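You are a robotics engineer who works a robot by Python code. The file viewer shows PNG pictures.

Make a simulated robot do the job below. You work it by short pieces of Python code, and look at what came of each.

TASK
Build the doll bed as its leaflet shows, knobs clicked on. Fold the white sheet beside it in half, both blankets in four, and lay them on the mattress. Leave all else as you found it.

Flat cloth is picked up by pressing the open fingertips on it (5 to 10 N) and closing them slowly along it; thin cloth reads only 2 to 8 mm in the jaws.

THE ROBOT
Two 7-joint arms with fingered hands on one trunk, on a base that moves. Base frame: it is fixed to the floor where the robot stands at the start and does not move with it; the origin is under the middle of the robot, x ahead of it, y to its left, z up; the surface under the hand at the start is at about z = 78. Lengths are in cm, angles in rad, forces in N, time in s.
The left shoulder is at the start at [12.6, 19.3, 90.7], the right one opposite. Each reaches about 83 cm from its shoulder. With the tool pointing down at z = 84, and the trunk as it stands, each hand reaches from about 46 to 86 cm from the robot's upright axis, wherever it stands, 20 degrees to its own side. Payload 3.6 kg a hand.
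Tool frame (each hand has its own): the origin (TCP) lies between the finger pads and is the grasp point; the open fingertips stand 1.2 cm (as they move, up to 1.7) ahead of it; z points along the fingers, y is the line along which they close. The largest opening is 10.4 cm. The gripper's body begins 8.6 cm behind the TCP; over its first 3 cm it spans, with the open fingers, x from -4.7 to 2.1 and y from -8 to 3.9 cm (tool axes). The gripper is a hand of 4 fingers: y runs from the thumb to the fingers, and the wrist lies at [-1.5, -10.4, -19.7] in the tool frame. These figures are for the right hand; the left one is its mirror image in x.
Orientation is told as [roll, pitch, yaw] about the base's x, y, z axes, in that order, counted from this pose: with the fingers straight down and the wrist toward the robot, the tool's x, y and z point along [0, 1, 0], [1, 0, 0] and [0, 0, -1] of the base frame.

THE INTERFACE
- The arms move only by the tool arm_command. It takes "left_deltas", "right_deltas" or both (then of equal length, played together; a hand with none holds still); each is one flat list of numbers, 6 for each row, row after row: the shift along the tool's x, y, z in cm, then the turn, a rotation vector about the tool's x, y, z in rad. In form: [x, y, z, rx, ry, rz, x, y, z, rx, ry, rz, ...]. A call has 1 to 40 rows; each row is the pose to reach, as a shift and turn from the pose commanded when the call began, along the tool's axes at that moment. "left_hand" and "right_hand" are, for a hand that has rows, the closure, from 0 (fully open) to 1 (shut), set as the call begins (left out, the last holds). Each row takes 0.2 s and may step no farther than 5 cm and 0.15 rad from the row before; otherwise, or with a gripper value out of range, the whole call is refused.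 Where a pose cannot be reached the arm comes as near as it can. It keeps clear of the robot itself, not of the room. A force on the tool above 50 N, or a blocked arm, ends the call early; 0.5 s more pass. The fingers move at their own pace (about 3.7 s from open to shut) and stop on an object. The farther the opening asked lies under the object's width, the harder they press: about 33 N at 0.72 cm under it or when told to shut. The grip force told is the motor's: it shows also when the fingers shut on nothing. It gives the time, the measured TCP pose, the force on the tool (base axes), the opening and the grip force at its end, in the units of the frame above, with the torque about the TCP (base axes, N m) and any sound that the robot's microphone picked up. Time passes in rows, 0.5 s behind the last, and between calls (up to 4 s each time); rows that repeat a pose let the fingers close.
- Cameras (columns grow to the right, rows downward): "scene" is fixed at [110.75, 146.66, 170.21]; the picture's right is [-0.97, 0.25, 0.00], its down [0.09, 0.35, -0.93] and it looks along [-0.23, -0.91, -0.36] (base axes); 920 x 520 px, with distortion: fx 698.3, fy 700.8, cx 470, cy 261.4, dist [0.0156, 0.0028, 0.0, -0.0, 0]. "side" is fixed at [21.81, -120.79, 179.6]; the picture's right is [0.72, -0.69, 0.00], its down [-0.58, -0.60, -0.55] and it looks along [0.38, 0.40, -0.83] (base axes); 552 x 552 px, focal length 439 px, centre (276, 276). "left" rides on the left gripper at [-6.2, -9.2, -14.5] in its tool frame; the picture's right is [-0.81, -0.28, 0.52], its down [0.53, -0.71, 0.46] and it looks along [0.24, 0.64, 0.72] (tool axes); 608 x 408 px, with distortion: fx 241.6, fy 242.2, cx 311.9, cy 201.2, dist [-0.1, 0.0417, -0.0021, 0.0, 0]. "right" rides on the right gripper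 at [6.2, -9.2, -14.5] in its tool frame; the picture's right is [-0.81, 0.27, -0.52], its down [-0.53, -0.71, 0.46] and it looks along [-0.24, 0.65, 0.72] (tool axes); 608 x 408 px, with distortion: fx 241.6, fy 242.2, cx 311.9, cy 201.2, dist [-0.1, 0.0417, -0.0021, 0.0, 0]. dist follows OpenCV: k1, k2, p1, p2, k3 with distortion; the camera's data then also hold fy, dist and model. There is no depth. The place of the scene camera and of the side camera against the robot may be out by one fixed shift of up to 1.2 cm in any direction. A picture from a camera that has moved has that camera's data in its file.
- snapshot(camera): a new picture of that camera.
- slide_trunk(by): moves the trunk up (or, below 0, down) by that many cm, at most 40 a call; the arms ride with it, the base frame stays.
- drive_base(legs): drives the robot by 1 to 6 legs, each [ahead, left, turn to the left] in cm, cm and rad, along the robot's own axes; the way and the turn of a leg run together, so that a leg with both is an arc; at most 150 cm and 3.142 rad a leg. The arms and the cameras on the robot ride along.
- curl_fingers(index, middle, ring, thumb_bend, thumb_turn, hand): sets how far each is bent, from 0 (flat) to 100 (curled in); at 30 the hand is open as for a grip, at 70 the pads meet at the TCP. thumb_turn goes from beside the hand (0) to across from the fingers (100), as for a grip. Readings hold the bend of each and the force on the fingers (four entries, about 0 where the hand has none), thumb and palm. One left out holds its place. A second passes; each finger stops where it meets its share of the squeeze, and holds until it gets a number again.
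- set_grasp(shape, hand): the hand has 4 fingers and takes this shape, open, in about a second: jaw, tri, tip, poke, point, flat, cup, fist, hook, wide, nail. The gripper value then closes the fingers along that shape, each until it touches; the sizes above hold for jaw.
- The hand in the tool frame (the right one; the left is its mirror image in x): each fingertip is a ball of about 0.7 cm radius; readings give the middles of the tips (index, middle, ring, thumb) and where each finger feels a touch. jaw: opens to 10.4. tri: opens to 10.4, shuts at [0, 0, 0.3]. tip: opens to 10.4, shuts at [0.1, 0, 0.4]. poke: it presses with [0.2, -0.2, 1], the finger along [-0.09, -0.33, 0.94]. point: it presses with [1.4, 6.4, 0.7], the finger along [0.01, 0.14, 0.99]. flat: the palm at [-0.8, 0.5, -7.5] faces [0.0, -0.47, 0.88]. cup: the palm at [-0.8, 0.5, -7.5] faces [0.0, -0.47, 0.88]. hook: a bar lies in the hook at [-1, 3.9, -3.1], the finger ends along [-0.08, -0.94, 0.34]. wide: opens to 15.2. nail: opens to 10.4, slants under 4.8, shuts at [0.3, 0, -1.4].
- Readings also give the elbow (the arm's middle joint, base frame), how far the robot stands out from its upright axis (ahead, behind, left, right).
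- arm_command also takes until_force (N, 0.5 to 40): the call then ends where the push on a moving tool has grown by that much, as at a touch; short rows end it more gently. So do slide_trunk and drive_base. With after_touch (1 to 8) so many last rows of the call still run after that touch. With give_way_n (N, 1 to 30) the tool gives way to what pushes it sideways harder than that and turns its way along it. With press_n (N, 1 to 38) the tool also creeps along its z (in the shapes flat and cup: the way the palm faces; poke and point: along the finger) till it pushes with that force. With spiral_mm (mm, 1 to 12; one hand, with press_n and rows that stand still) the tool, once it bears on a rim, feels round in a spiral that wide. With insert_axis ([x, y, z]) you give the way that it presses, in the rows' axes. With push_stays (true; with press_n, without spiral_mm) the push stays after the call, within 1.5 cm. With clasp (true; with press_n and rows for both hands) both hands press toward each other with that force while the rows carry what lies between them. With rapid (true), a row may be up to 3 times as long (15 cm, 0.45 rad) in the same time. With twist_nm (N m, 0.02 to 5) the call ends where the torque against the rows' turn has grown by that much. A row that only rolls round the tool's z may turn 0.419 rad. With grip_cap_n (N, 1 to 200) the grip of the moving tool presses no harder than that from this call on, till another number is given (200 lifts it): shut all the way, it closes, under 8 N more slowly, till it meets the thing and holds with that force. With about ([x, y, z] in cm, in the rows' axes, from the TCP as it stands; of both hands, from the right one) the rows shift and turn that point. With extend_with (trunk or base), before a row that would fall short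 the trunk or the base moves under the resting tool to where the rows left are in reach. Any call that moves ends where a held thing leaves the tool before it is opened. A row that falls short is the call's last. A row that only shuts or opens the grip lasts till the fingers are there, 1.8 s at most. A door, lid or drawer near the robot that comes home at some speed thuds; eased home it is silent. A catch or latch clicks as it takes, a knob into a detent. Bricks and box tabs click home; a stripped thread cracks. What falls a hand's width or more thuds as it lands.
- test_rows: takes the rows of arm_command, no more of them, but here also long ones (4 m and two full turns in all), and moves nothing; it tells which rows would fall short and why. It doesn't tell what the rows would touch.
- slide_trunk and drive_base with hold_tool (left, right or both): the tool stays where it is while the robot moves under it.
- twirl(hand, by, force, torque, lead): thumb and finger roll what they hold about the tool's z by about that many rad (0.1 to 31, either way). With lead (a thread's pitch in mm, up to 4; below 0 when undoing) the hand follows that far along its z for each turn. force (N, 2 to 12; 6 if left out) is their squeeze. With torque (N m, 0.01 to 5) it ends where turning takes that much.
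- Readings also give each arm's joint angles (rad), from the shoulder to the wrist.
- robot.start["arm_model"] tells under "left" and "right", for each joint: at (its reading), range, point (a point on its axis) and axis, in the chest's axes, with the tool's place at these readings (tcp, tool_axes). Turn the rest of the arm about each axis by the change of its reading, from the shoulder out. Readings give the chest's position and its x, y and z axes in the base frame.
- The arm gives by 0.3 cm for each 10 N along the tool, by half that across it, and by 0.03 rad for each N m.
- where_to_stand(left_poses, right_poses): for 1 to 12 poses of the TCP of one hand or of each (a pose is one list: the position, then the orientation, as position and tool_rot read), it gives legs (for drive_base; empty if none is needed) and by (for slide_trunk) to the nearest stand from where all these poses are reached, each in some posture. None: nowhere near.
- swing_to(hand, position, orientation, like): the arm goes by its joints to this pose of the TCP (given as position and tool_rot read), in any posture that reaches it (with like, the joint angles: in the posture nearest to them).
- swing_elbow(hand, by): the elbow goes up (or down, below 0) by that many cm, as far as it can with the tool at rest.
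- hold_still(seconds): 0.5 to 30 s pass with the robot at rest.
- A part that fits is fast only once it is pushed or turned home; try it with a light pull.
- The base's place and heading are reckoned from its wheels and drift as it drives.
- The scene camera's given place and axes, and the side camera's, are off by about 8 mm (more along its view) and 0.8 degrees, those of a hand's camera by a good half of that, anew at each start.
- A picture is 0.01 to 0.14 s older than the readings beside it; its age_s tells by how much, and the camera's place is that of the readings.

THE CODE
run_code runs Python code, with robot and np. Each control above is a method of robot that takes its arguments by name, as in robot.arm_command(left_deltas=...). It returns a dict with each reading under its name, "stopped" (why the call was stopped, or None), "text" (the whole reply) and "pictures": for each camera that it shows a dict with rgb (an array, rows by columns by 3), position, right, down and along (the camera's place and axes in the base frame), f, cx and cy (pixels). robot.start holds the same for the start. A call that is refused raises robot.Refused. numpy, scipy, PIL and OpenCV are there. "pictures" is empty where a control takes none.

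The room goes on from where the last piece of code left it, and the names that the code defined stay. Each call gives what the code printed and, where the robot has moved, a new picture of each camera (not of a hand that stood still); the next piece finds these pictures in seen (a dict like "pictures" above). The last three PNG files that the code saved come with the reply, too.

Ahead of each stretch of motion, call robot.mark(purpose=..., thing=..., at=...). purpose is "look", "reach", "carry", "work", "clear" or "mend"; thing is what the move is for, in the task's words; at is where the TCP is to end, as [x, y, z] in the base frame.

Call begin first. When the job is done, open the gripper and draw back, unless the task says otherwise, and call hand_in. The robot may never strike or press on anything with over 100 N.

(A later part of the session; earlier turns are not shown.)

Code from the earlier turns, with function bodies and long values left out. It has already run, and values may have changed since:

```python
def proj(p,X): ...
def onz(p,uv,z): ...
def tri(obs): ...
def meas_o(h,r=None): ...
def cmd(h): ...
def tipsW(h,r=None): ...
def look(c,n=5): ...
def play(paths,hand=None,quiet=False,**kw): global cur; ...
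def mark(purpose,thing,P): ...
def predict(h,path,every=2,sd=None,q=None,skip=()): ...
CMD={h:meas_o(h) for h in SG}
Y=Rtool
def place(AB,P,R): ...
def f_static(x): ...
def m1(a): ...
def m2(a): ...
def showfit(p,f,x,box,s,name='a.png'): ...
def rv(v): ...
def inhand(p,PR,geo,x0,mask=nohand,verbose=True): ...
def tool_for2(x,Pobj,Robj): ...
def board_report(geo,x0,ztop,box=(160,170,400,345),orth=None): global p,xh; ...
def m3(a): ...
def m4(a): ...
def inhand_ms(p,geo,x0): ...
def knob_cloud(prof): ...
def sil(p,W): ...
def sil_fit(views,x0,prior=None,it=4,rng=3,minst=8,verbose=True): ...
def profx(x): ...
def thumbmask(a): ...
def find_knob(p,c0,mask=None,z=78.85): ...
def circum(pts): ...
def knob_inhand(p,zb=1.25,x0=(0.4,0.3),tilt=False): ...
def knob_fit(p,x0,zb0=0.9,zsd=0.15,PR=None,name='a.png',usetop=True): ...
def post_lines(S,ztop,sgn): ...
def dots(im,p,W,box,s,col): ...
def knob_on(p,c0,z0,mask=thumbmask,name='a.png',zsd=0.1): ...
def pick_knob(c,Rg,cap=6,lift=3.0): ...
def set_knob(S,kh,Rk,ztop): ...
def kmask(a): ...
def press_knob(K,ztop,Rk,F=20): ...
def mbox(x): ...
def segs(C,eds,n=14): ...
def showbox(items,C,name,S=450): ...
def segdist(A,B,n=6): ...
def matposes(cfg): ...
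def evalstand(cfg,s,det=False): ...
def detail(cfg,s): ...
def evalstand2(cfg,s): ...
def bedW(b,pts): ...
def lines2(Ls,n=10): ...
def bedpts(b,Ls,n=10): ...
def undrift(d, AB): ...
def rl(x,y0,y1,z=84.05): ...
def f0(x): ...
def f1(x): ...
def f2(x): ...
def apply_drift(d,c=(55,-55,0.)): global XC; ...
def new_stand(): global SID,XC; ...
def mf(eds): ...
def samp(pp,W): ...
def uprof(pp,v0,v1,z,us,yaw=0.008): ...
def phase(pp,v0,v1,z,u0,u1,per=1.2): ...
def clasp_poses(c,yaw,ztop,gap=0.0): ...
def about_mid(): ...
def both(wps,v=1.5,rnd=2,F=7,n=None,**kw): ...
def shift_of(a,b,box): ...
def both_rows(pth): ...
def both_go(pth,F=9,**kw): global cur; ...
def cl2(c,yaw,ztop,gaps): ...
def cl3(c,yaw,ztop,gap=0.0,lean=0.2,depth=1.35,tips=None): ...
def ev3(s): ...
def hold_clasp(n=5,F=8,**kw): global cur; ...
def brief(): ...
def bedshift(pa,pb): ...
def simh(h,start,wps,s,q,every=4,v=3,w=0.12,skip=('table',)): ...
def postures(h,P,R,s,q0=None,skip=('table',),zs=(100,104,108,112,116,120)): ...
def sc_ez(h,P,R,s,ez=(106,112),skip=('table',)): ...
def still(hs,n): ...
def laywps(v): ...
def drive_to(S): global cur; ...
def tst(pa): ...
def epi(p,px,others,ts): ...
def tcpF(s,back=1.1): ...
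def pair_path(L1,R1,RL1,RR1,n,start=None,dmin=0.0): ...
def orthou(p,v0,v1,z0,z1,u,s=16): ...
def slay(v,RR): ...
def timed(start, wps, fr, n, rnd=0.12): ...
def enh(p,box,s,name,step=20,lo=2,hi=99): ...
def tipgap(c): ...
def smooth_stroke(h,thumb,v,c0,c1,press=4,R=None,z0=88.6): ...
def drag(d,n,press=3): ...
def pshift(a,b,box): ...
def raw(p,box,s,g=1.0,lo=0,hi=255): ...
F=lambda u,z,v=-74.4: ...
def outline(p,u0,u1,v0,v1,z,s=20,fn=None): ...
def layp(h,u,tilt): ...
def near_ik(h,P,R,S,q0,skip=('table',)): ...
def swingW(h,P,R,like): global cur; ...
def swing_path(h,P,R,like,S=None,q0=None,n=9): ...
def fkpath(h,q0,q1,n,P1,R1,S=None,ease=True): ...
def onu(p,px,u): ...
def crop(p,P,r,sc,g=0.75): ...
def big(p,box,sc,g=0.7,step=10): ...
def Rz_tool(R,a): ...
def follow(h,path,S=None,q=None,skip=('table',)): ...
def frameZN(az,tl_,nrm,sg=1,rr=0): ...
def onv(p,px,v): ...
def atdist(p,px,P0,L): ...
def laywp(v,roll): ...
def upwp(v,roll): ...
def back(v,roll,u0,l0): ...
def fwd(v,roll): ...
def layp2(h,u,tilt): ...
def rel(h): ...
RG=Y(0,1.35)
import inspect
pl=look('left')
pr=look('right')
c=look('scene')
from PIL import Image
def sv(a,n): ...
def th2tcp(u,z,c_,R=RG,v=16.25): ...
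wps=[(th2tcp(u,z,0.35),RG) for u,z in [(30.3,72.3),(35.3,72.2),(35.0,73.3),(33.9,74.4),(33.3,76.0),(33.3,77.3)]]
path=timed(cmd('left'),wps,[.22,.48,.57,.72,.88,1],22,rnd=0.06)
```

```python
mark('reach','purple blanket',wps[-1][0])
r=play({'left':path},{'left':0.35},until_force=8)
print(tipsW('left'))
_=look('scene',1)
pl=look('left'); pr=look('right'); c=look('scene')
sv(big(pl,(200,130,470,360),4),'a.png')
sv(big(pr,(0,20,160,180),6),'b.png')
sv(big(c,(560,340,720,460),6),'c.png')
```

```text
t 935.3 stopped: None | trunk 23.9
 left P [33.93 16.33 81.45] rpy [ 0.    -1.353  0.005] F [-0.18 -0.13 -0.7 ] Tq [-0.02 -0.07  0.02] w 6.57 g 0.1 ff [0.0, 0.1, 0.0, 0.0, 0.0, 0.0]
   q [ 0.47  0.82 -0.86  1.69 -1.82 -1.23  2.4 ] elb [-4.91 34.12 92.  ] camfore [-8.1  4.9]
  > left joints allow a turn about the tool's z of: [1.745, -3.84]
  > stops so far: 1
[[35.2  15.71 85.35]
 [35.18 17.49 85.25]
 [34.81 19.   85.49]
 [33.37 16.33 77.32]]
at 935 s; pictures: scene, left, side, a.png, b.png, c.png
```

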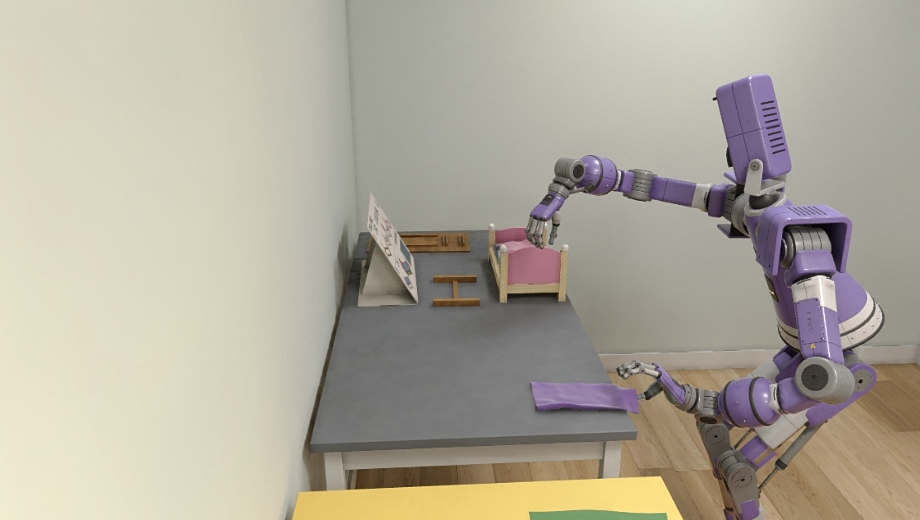

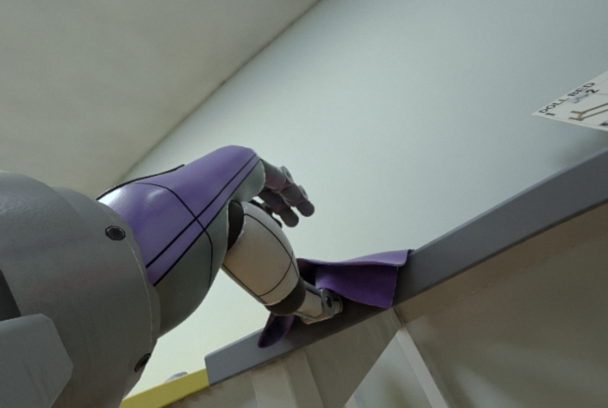

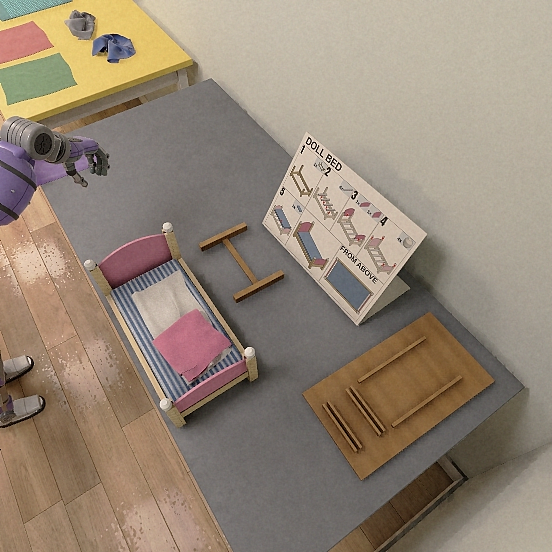

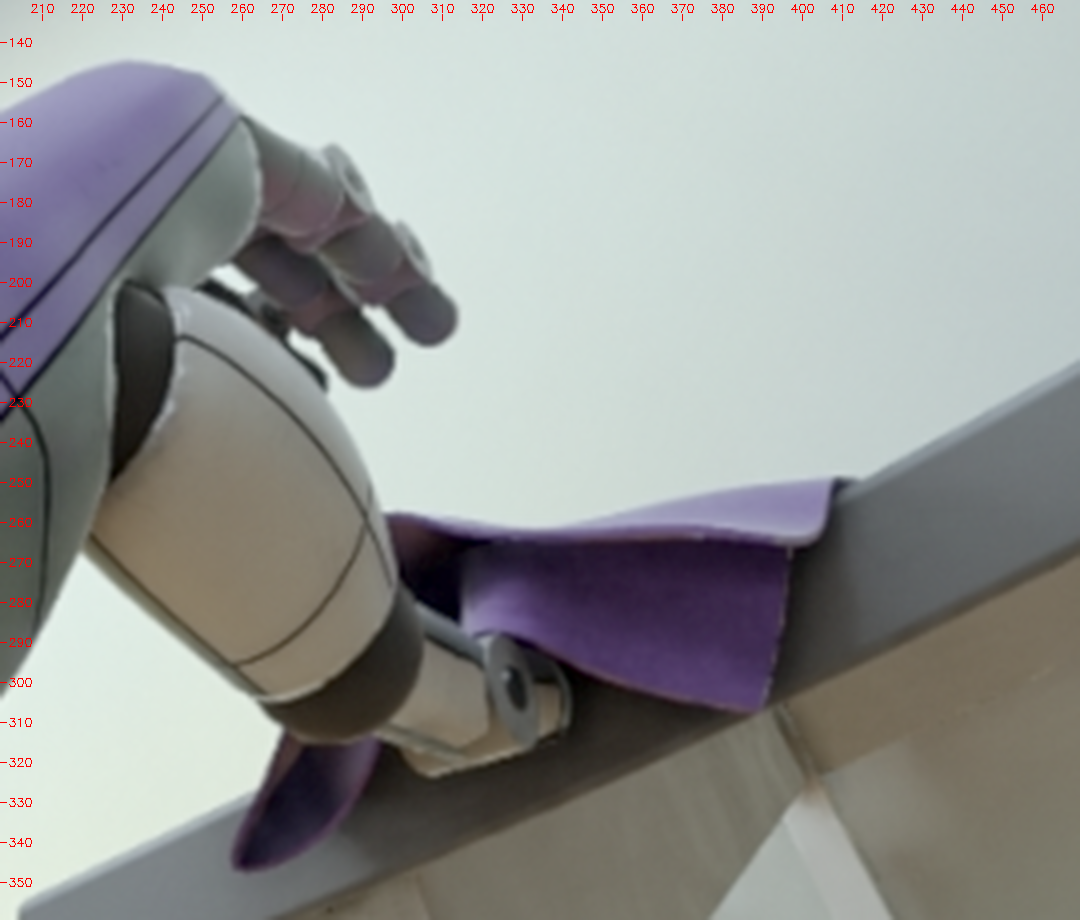

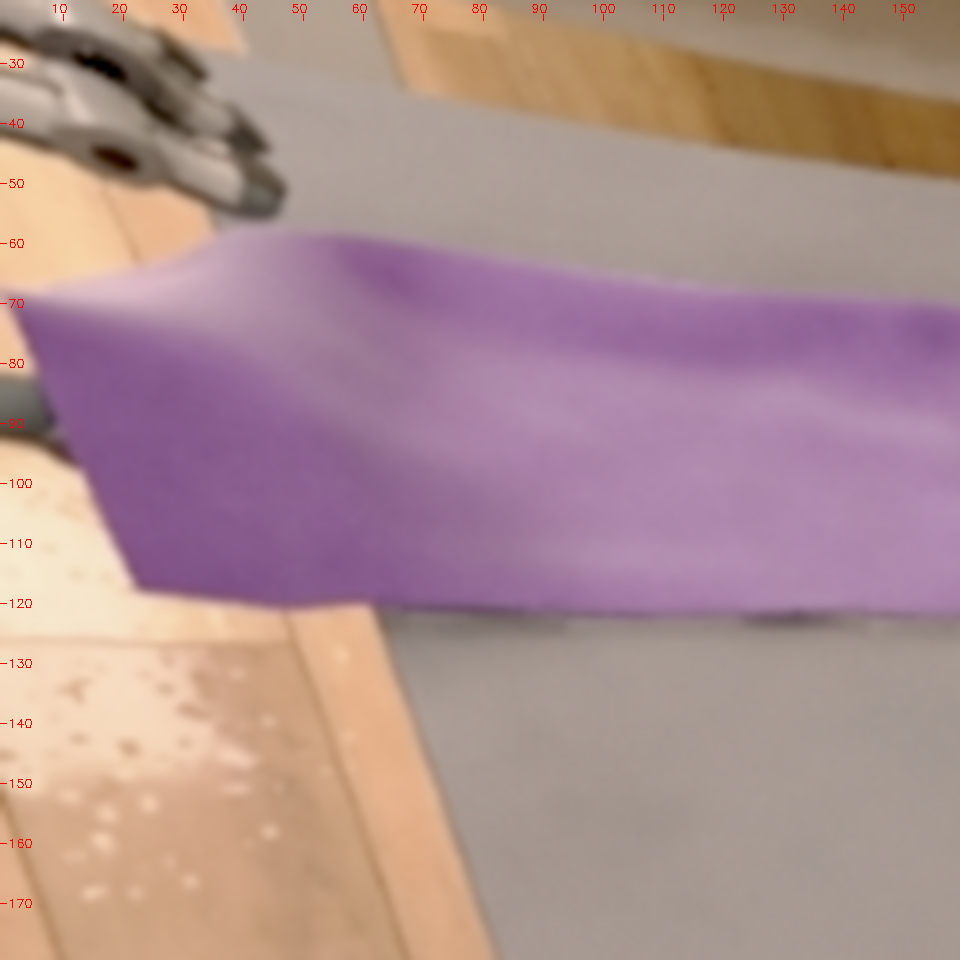

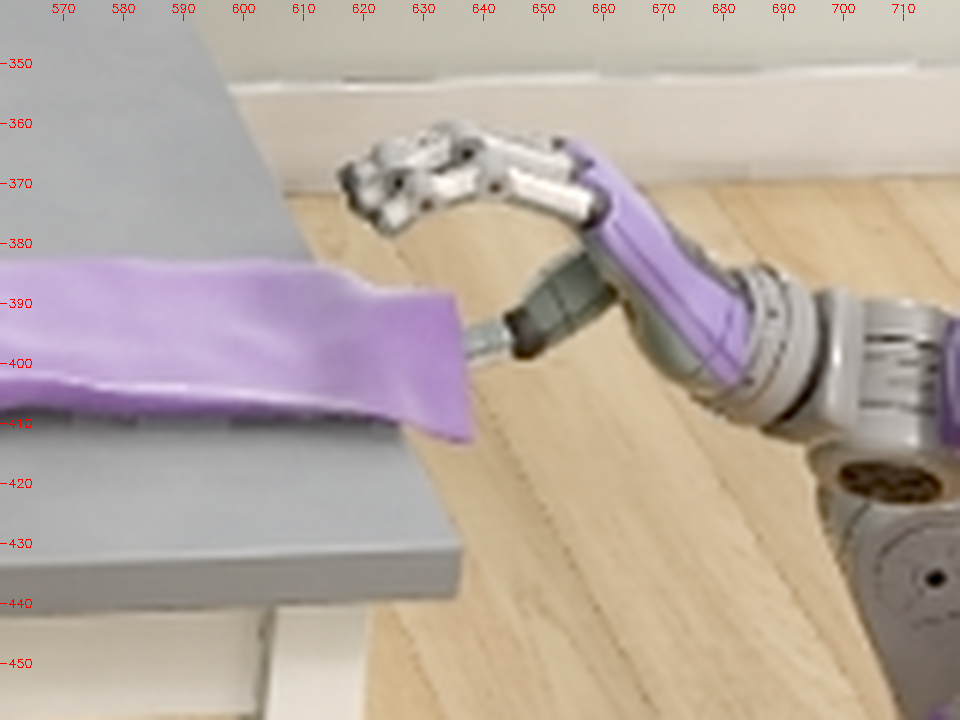

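```python
pl=look('left',12)
sv(big(pl,(245,240,420,355),7,g=0.4),'a.png')
T=tipsW('left')
print('thumb px',proj(pl,T[3]), 'cam',pl['position'])
for u in (30.5,31.5,32.5,33.5):
    print(u,np.round(onu(pl,[(298,258),(318,263),(316,268),(318,285),(345,296),(390,307),(405,265),(259,346),(292,318)],u),1).tolist())
print(tri([(pl,(405,265)),(pr,(22.5,118))]))
print(tri([(pl,(259,346)),(c,(638,413))]))
print(tri([(pr,(1,68)),(c,(635,389))]))
```

```text
thumb px [[331.71 300.92]] cam [17.16  9.78 75.72]
30.5 [[30.5, 16.1, 80.2], [30.5, 15.0, 79.3], [30.5, 15.3, 79.1], [30.5, 15.6, 78.2], [30.5, 14.3, 77.0], [30.5, 12.4, 75.5], [30.5, 10.7, 77.0], [30.5, 20.9, 76.5], [30.5, 17.9, 77.2]]
31.5 [[31.5, 16.6, 80.6], [31.5, 15.4, 79.6], [31.5, 15.7, 79.4], [31.5, 16.0, 78.4], [31.5, 14.7, 77.1], [31.5, 12.6, 75.5], [31.5, 10.8, 77.1], [31.5, 21.7, 76.6], [31.5, 18.6, 77.3]]
32.5 [[32.5, 17.1, 80.9], [32.5, 15.8, 79.9], [32.5, 16.1, 79.6], [32.5, 16.4, 78.5], [32.5, 15.0, 77.1], [32.5, 12.8, 75.5], [32.5, 10.8, 77.2], [32.5, 22.5, 76.6], [32.5, 19.2, 77.4]]
33.5 [[33.5, 17.6, 81.2], [33.5, 16.2, 80.1], [33.5, 16.5, 79.9], [33.5, 16.9, 78.7], [33.5, 15.4, 77.2], [33.5, 13.0, 75.4], [33.5, 10.9, 77.2], [33.5, 23.3, 76.7], [33.5, 19.8, 77.5]]
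(array([31.04, 10.96, 77.23]), [array([-5.9, -1.5]), array([1.5, 2.3])])
(array([31.95, 21.96, 76.66]), [array([ 0.8, -1.5]), array([0.2, 0.4])])
(array([31.43, 17.01, 80.43]), [array([2.4, 0.8]), array([ 0.7, -0.1])])
at 935 s; pictures: a.png
```

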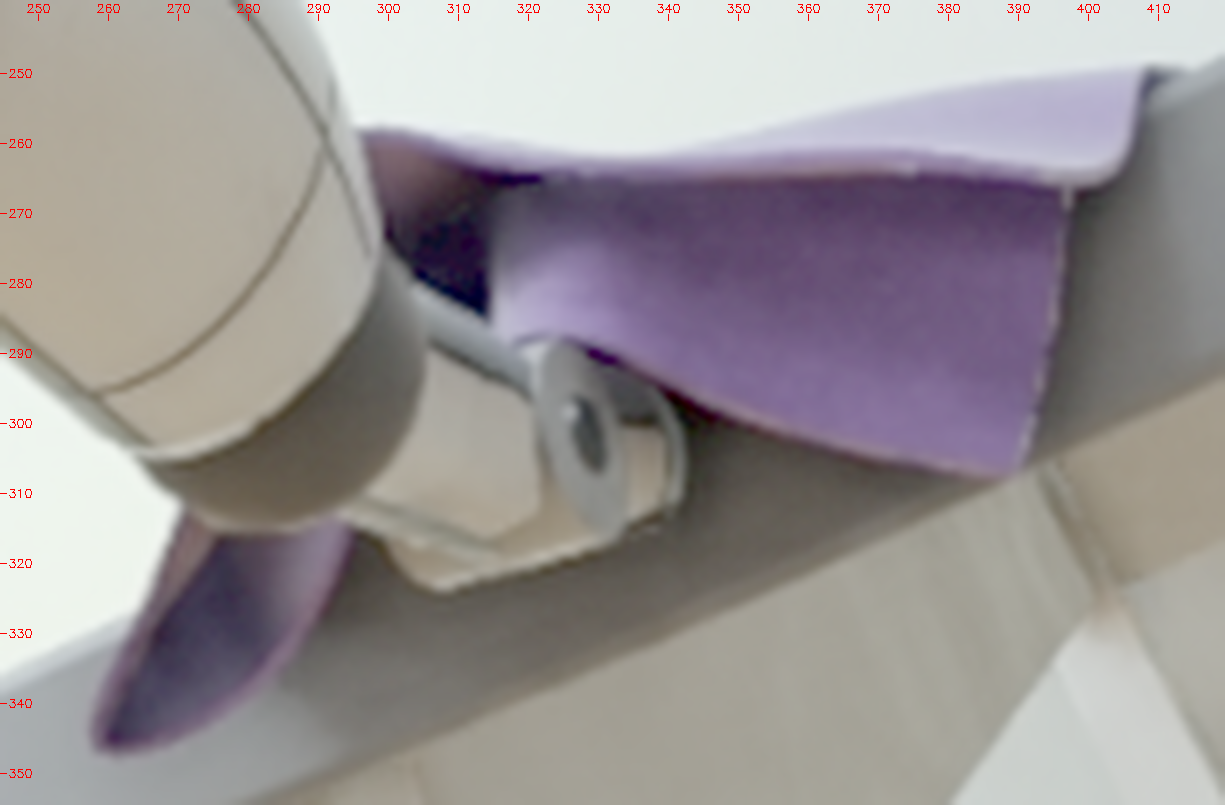

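```python
CMD['left']=meas_o('left')
mark('reach','purple blanket',[34.2,16.3,81.5])
path=timed(cmd('left'),[(np.array([33.85,16.3,81.6]),RG),(np.array([34.2,16.3,81.5]),RG),(np.array([34.2,16.3,81.5]),RG)],[.4,.75,1],15,rnd=0.05)
r=play({'left':path},{'left':1.0},grip_cap_n=10)
print(tipsW('left'))
_=look('scene',1)
pl=look('left'); pr=look('right'); c=look('scene')
sv(big(pl,(200,130,470,360),4,g=0.5),'a.png')
sv(big(pr,(0,20,280,180),4),'b.png')
sv(big(c,(520,340,720,460),6),'c.png')
```

```text
t 941.3 stopped: None | trunk 23.9
 left P [34.25 16.29 81.51] rpy [ 0.005 -1.344 -0.009] F [-0.34 -0.36 -0.6 ] Tq [-0.02 -0.05  0.05] w 0.00 g 10.0 ff [0.0, 0.0, 0.0, 0.0, 0.1, 0.0]
   q [ 0.48  0.82 -0.86  1.69 -1.81 -1.22  2.4 ] elb [-4.83 34.24 92.1 ] camfore [-8.1  4.9]
  > left_mean force: [-0.3, -0.21, -0.64]
  > right_mean force: [0.36, 0.19, 0.89]
  > left joints allow a turn about the tool's z of: [1.745, -3.84]
  > stops so far: 1
[[34.68 15.69 81.7 ]
 [34.75 17.38 81.51]
 [34.26 19.02 81.51]
 [34.39 16.3  80.31]]
at 941 s; pictures: scene, left, side, a.png, b.png, c.png
```

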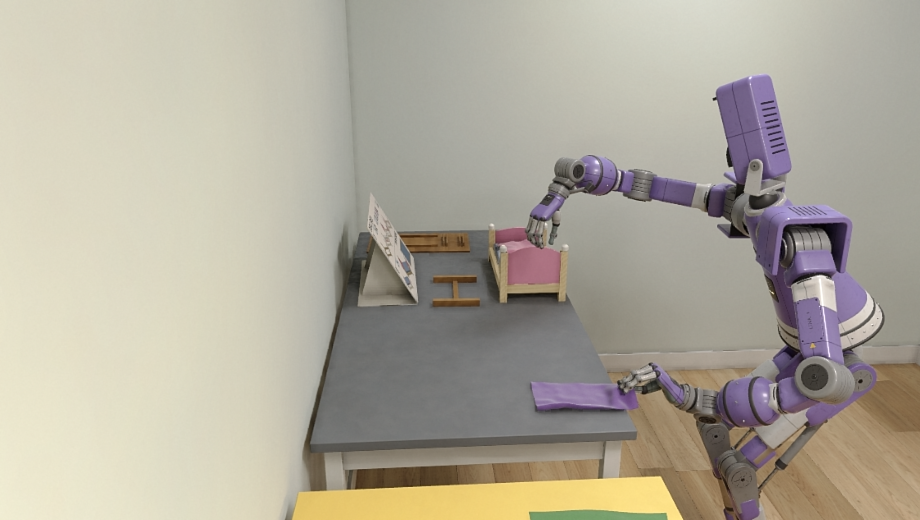

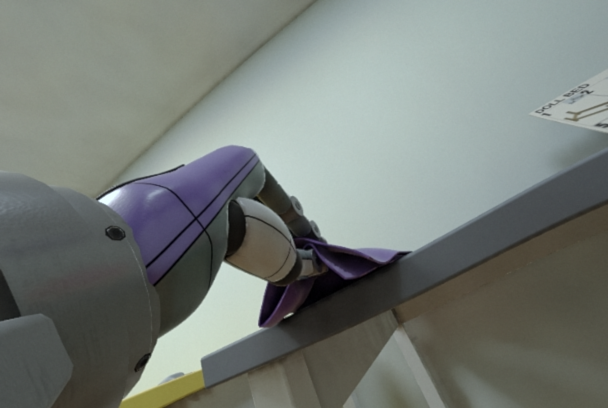

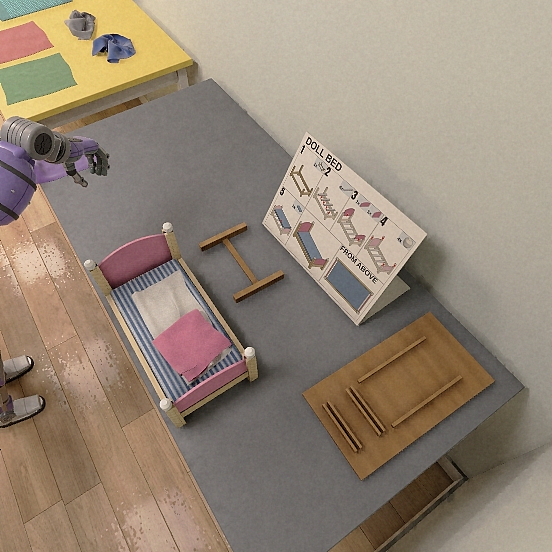

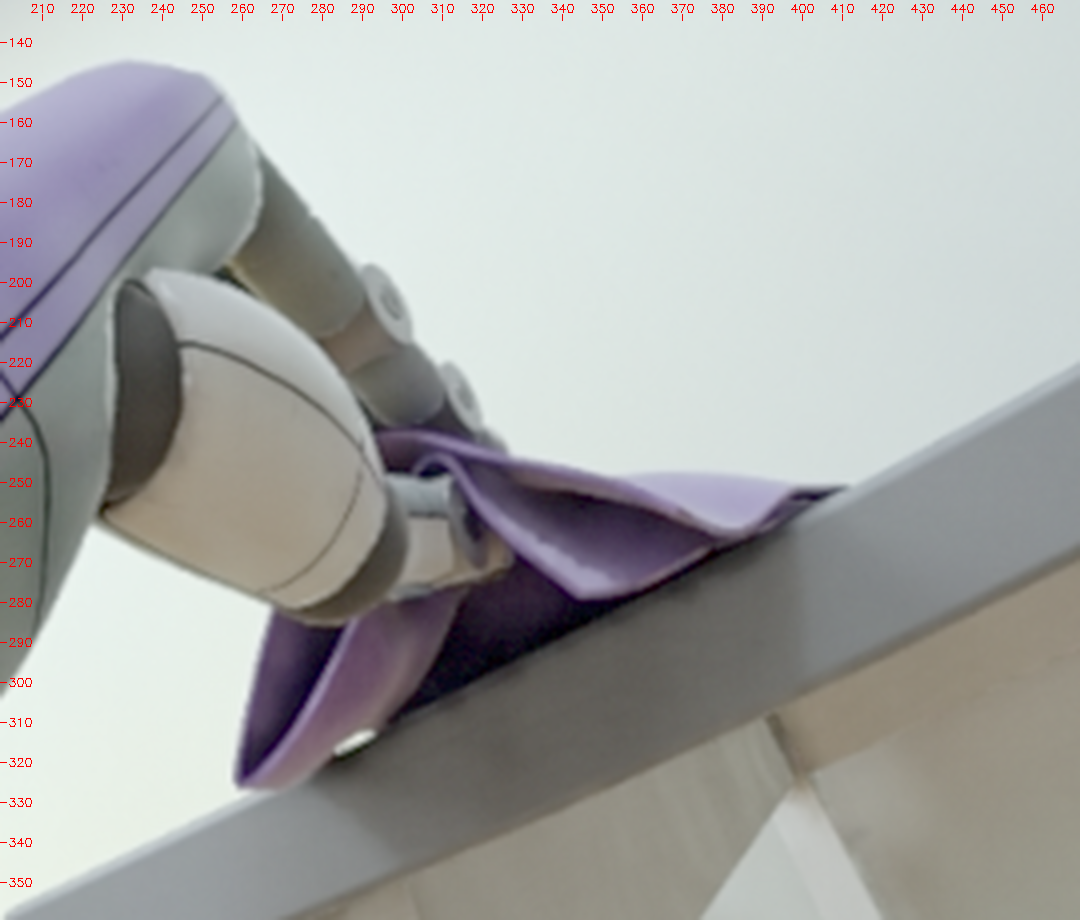

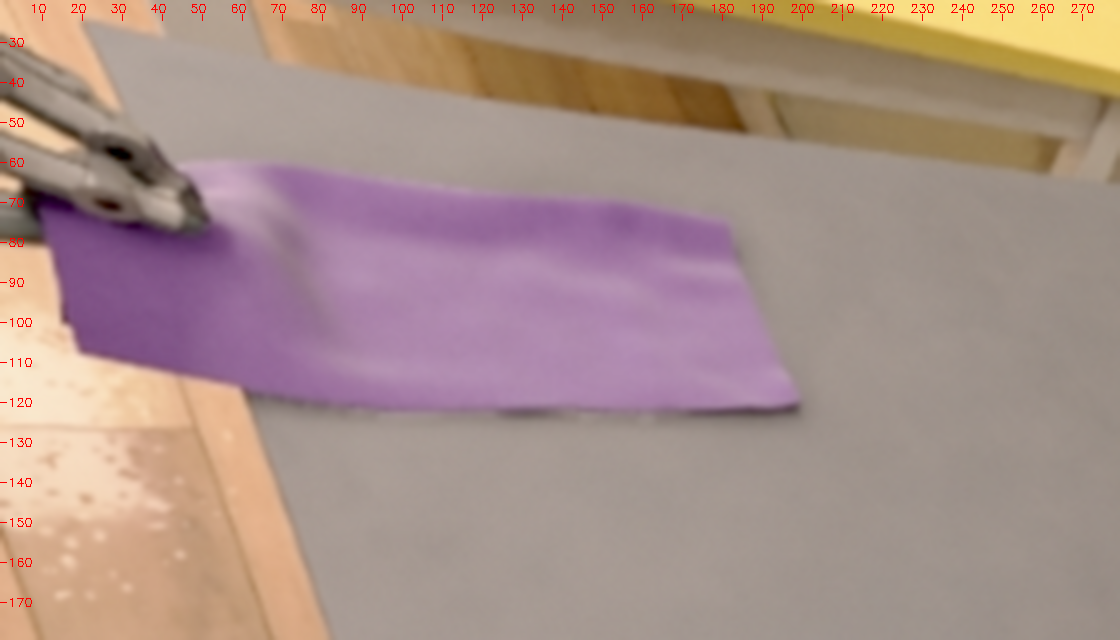

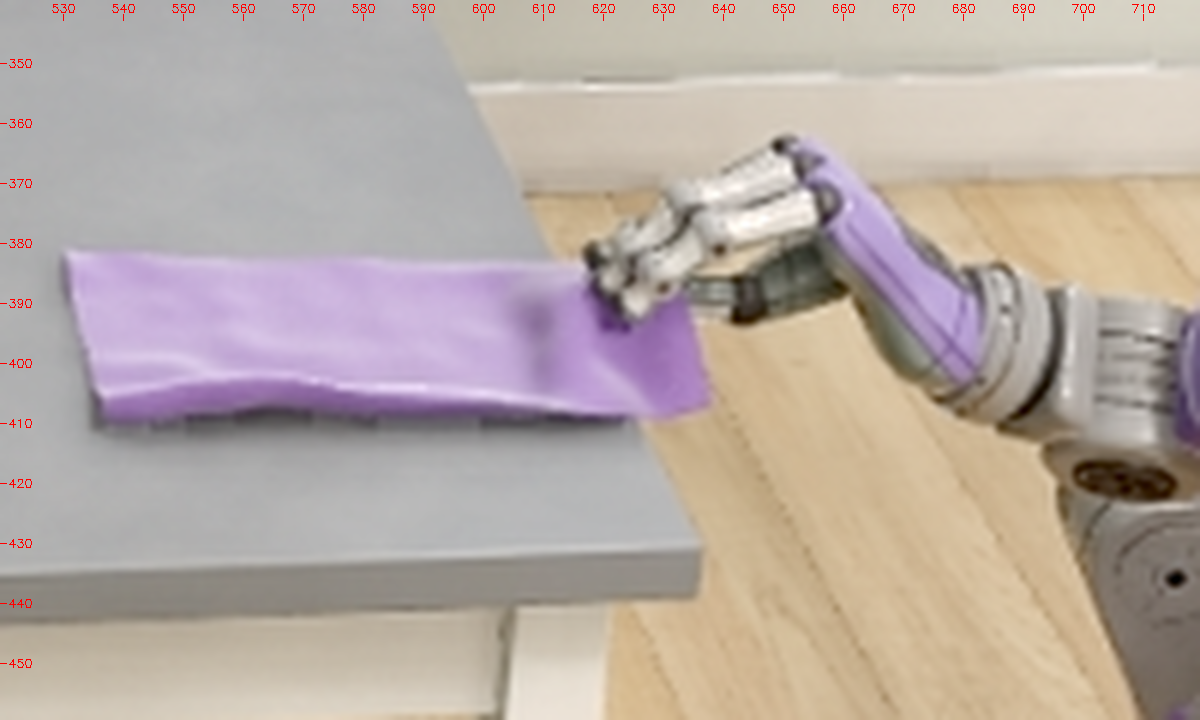

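```python
print('far end before',onz(pr,[(181,75),(199,120)],78.4), onz(c,[(530.5,381.5),(536,409)],78.4))
vv=16.3
mark('work','purple blanket',[26.8,vv,86])
path=timed(cmd('left'),[(np.array([31,vv,82.8]),Y(0,1.3)),(np.array([26.8,vv,86.0]),Y(0,1.2))],[.45,1],14,rnd=0.2)
print(tst({'left':path}))
r=play({'left':path})
_=look('scene',1)
pl=look('left'); pr=look('right'); c=look('scene')
sv(big(pl,(200,130,520,400),3,g=0.5),'a.png')
sv(big(pr,(0,20,280,180),4),'b.png')
sv(big(c,(520,340,720,460),6),'c.png')
```

```text
far end before [[56.53 22.39 78.4 ]
 [55.98  9.2  78.4 ]] [[56.09  8.4  78.4 ]
 [56.76 21.16 78.4 ]]
True
t 944.4 stopped: None | trunk 23.9
 left P [26.86 16.34 85.99] rpy [-0.002 -1.199 -0.002] F [-0.03 -0.41 -0.7 ] Tq [-0.02 -0.07  0.06] w 0.00 g 10.5 ff [0.0, 0.0, 0.1, 0.0, 0.0, 0.0]
   q [ 0.25  1.07 -0.83  2.14 -1.62 -1.27  2.15] elb [-8.11 39.26 98.1 ] camfore [-8.8  3.5]
  > left joints allow a turn about the tool's z of: [1.745, -2.269]
  > stops so far: 1
at 945 s; pictures: scene, left, side, a.png, b.png, c.png
```

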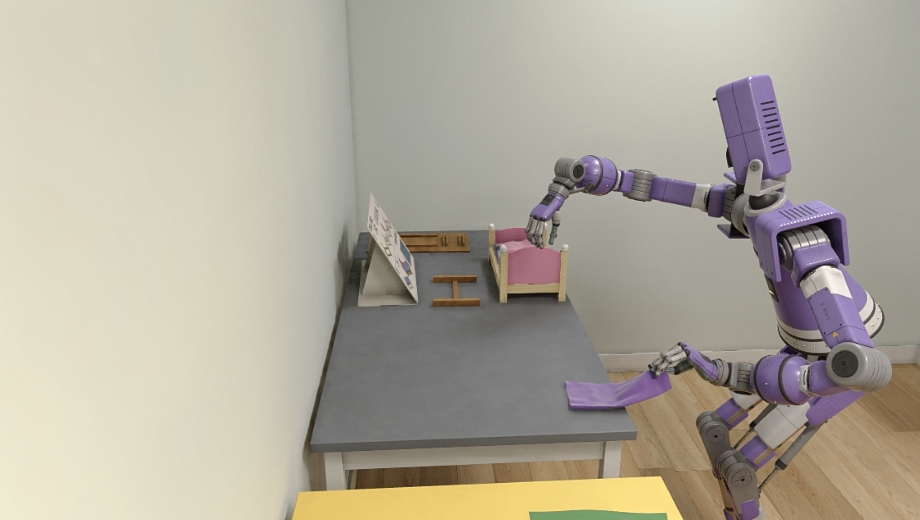

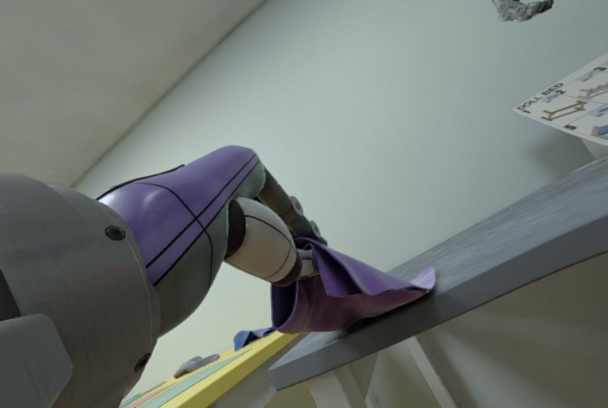

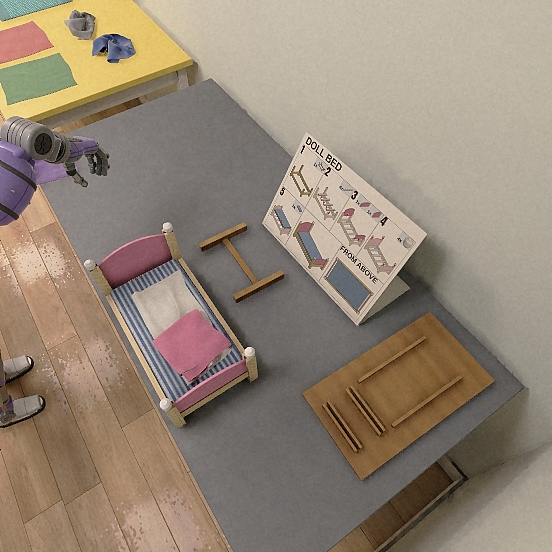

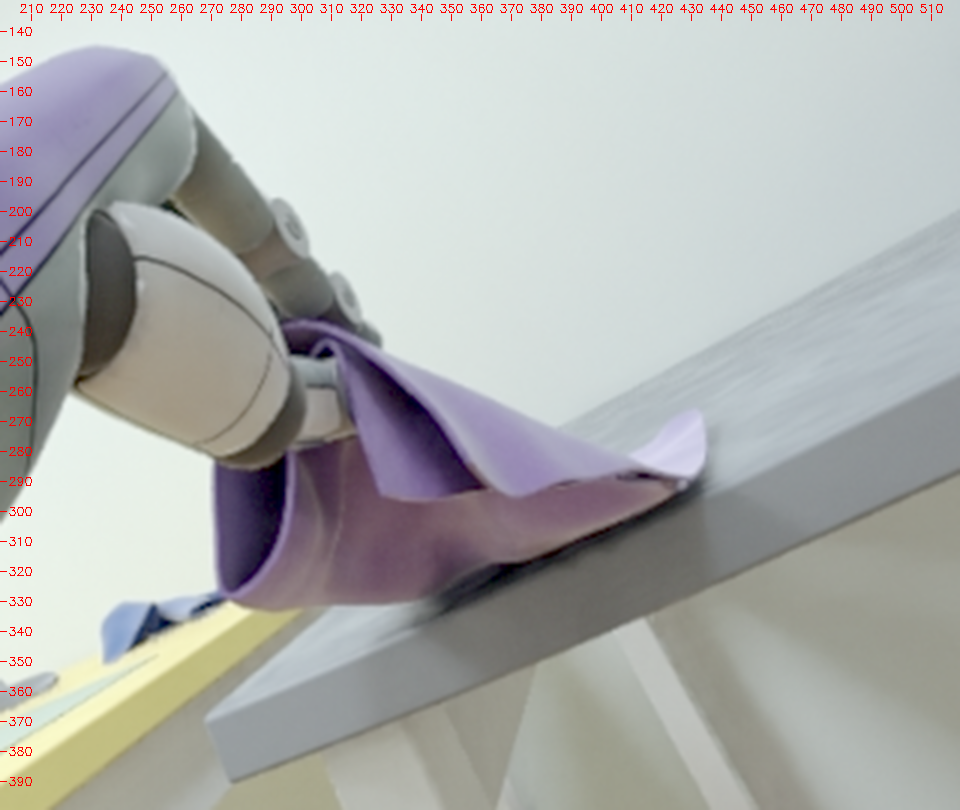

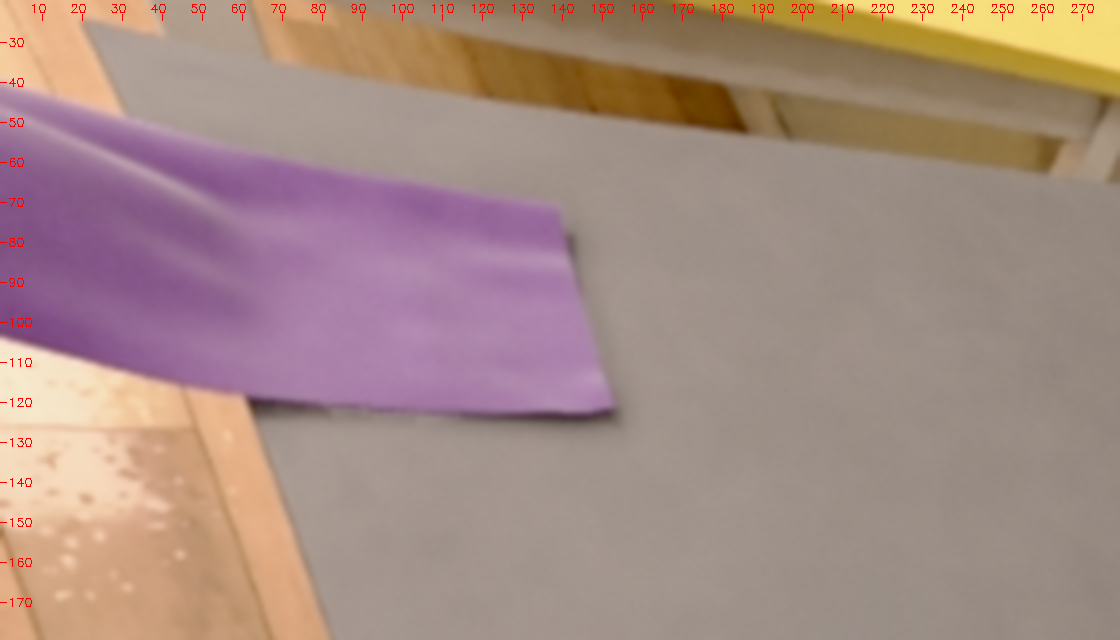

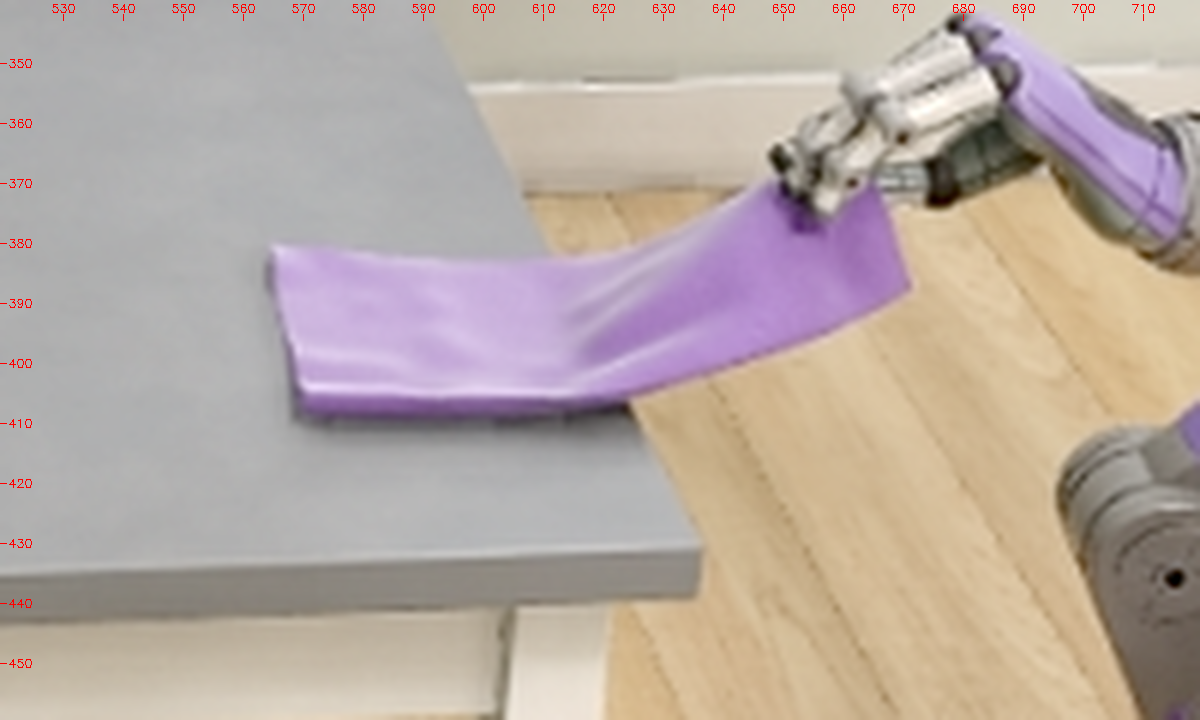

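```python
print('far end',onz(pr,[(139,71),(152.5,121.5)],78.4), onz(c,[(565,380.5),(570,409)],78.4))
print(tri([(pr,(152.5,121.5)),(c,(565,380.5))]), tri([(pr,(139,71)),(c,(570,408))]))
```

```text
far end [[48.34 22.58 78.4 ]
 [47.12  9.31 78.4 ]] [[47.17  8.49 78.4 ]
 [48.65 21.69 78.4 ]]
(array([47.17,  9.02, 78.69]), [array([0.8, 0.1]), array([0.5, 0.1])]) (array([48.46, 22.  , 78.83]), [array([1.6, 0.4]), array([1.1, 0.1])])
at 945 s; pictures: none, as the robot has not moved
```

```python
mark('work','purple blanket',[33.3,16.1,88.4])
path=timed(cmd('left'),[(np.array([24.6,vv,88.0]),Y(0,1.2)),(np.array([28.2,vv,88.7]),Y(0,1.0)),(np.array([33.3,16.1,88.4]),Y(-0.02,0.6))],[.3,.6,1],20,rnd=0.06)
print(min(p[0][0] for p in path))
print(tst({'left':path}))
r=play({'left':path})
_=look('scene',1)
pl=look('left'); pr=look('right'); c=look('scene')
sv(big(pl,(200,130,520,400),3,g=0.5),'a.png')
sv(big(pr,(0,0,280,180),4),'b.png')
sv(big(c,(520,320,720,460),6),'c.png')
```

```text
24.802284848484852
True
t 949.0 stopped: None | trunk 23.9
 left P [33.33 16.09 88.37] rpy [ 0.01  -0.595 -0.024] F [-0.34 -0.36 -0.5 ] Tq [ 0.01 -0.07  0.05] w 0.00 g 9.9 ff [0.0, 0.0, 0.0, 0.0, 0.0, 0.1]
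   q [ 0.59  1.24 -0.66  2.42 -0.32 -1.05  1.48] elb [ -2.22  41.67 103.3 ] camfore [-9.   2.9]
  > left joints allow a turn about the tool's z of: [0.873, -2.094]
  > stops so far: 1
at 949 s; pictures: scene, left, side, a.png, b.png, c.png
```

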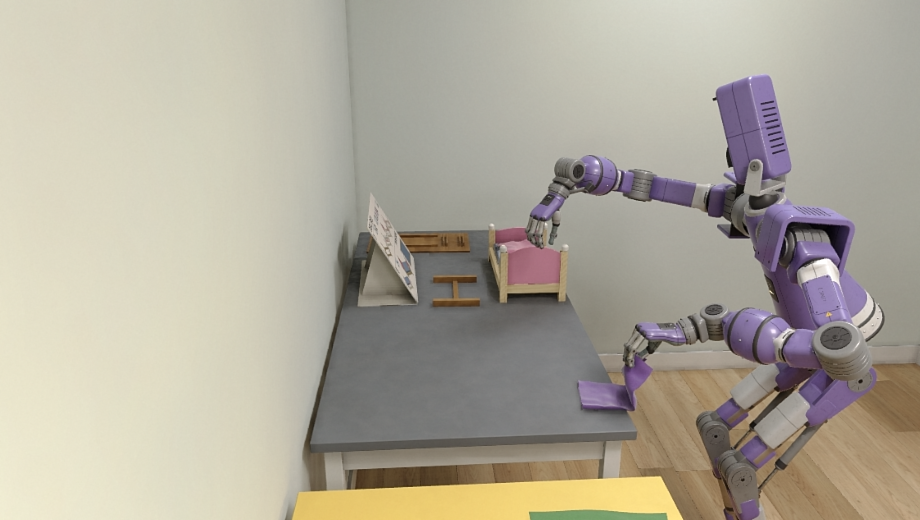

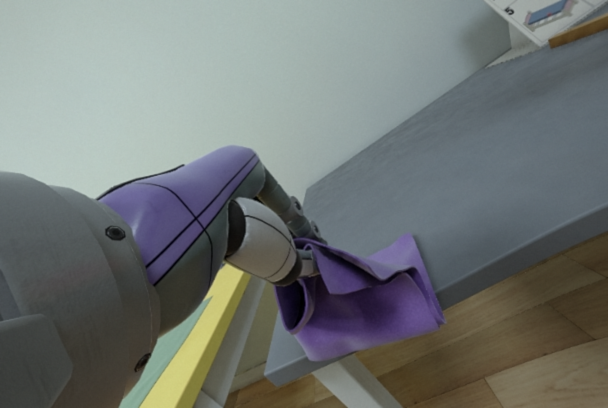

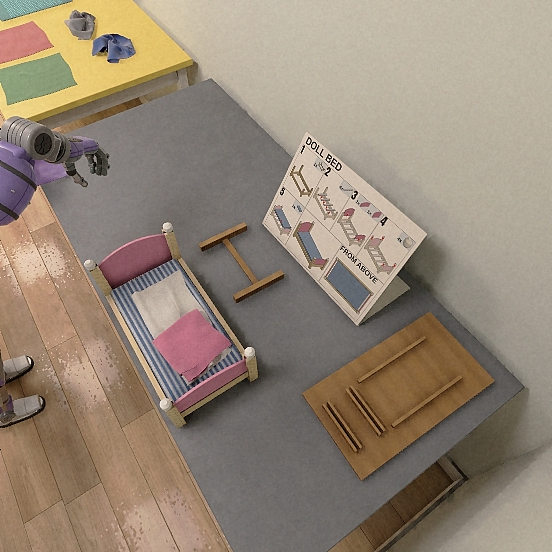

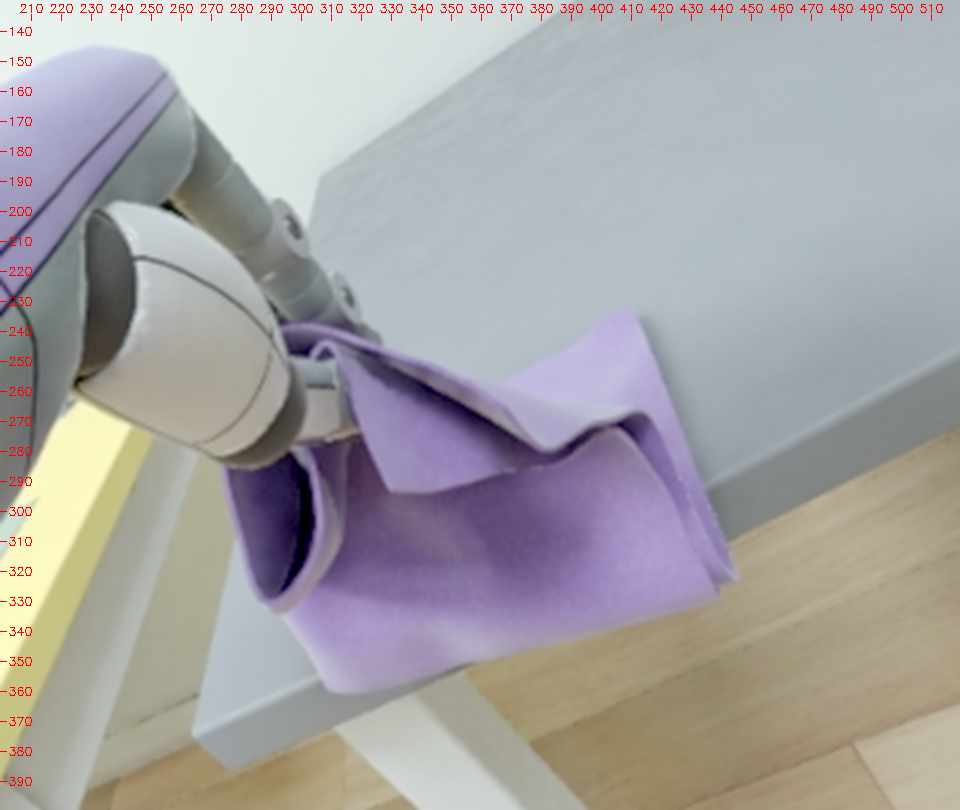

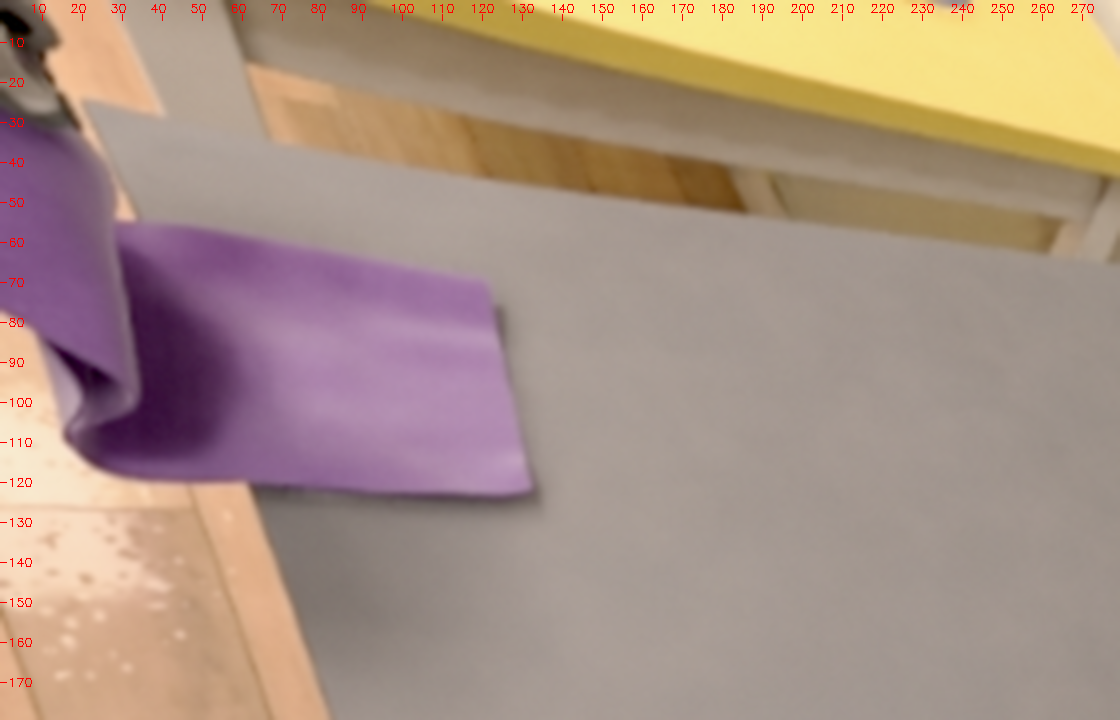

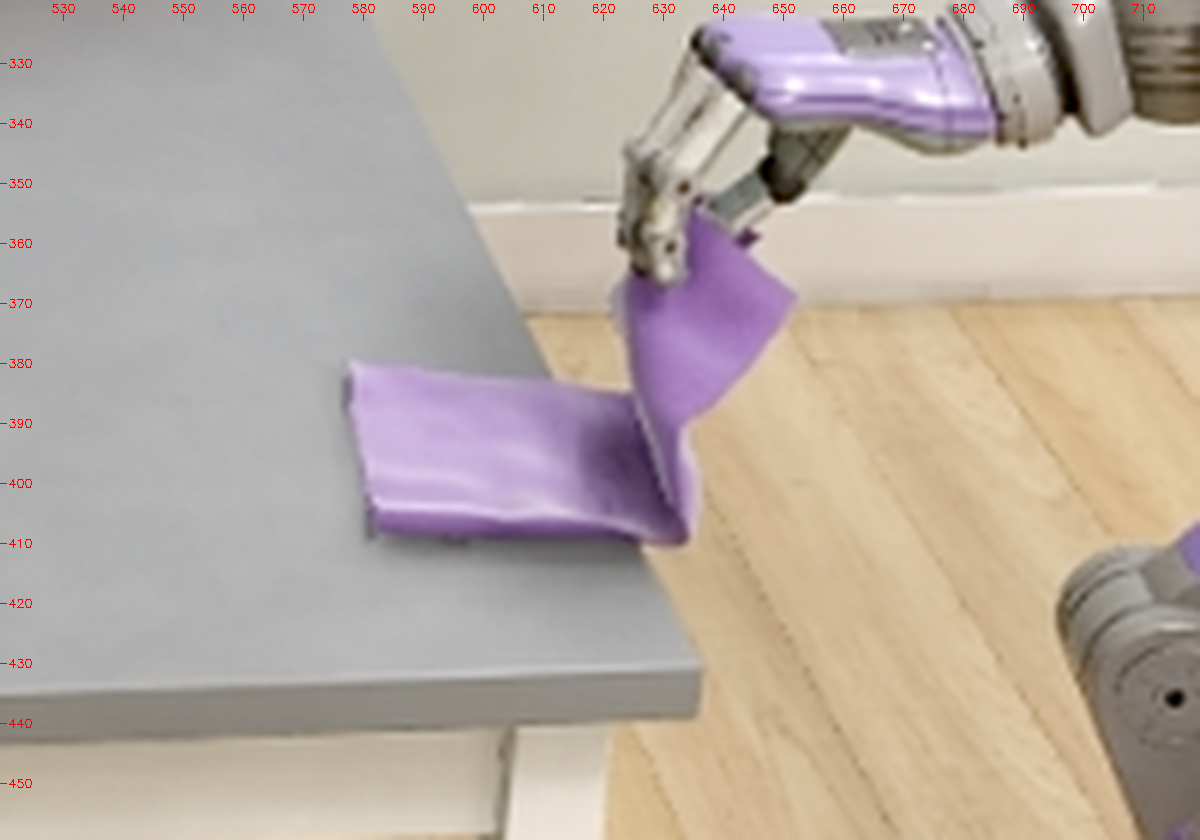

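```python
print(tri([(pr,(132.5,121.5)),(c,(577.5,380)),(pl,(410,234))]), tri([(pr,(121,70)),(c,(581.5,407))]))
print('fold bottom',tri([(pr,(17,109)),(pl,(444,322))]), tri([(pl,(311,360)),(c,(633,410))]))
print('wing fold',tri([(pl,(291,333)),(c,(652,369))]),'wing bottom',tri([(pl,(330,293)),(c,(646,358))]))
print('edge at table',onz(pr,[(61,120),(33,55)],78.5))
```

```text
(array([43.9 ,  9.08, 78.67]), [array([0.6, 0.8]), array([0.6, 0.3]), array([-1., -1.])]) (array([45.52, 21.77, 78.85]), [array([2.4, 0.6]), array([1.6, 0.1])])
fold bottom (array([30.87, 10.9 , 79.11]), [array([-1.3,  1.8]), array([-4.3, -2.1])]) (array([33.55, 23.39, 78.39]), [array([ 0.7, -3.3]), array([1.1, 0.7])])
wing fold (array([28.29, 18.65, 86.62]), [array([ 0.8, -3.3]), array([0.7, 0.5])]) wing bottom (array([28.73, 15.04, 87.62]), [array([ 0.4, -3.6]), array([0.6, 0.6])])
edge at table [[34.7   9.99 78.5 ]
 [34.44 23.09 78.5 ]]
at 949 s; pictures: none, as the robot has not moved
```

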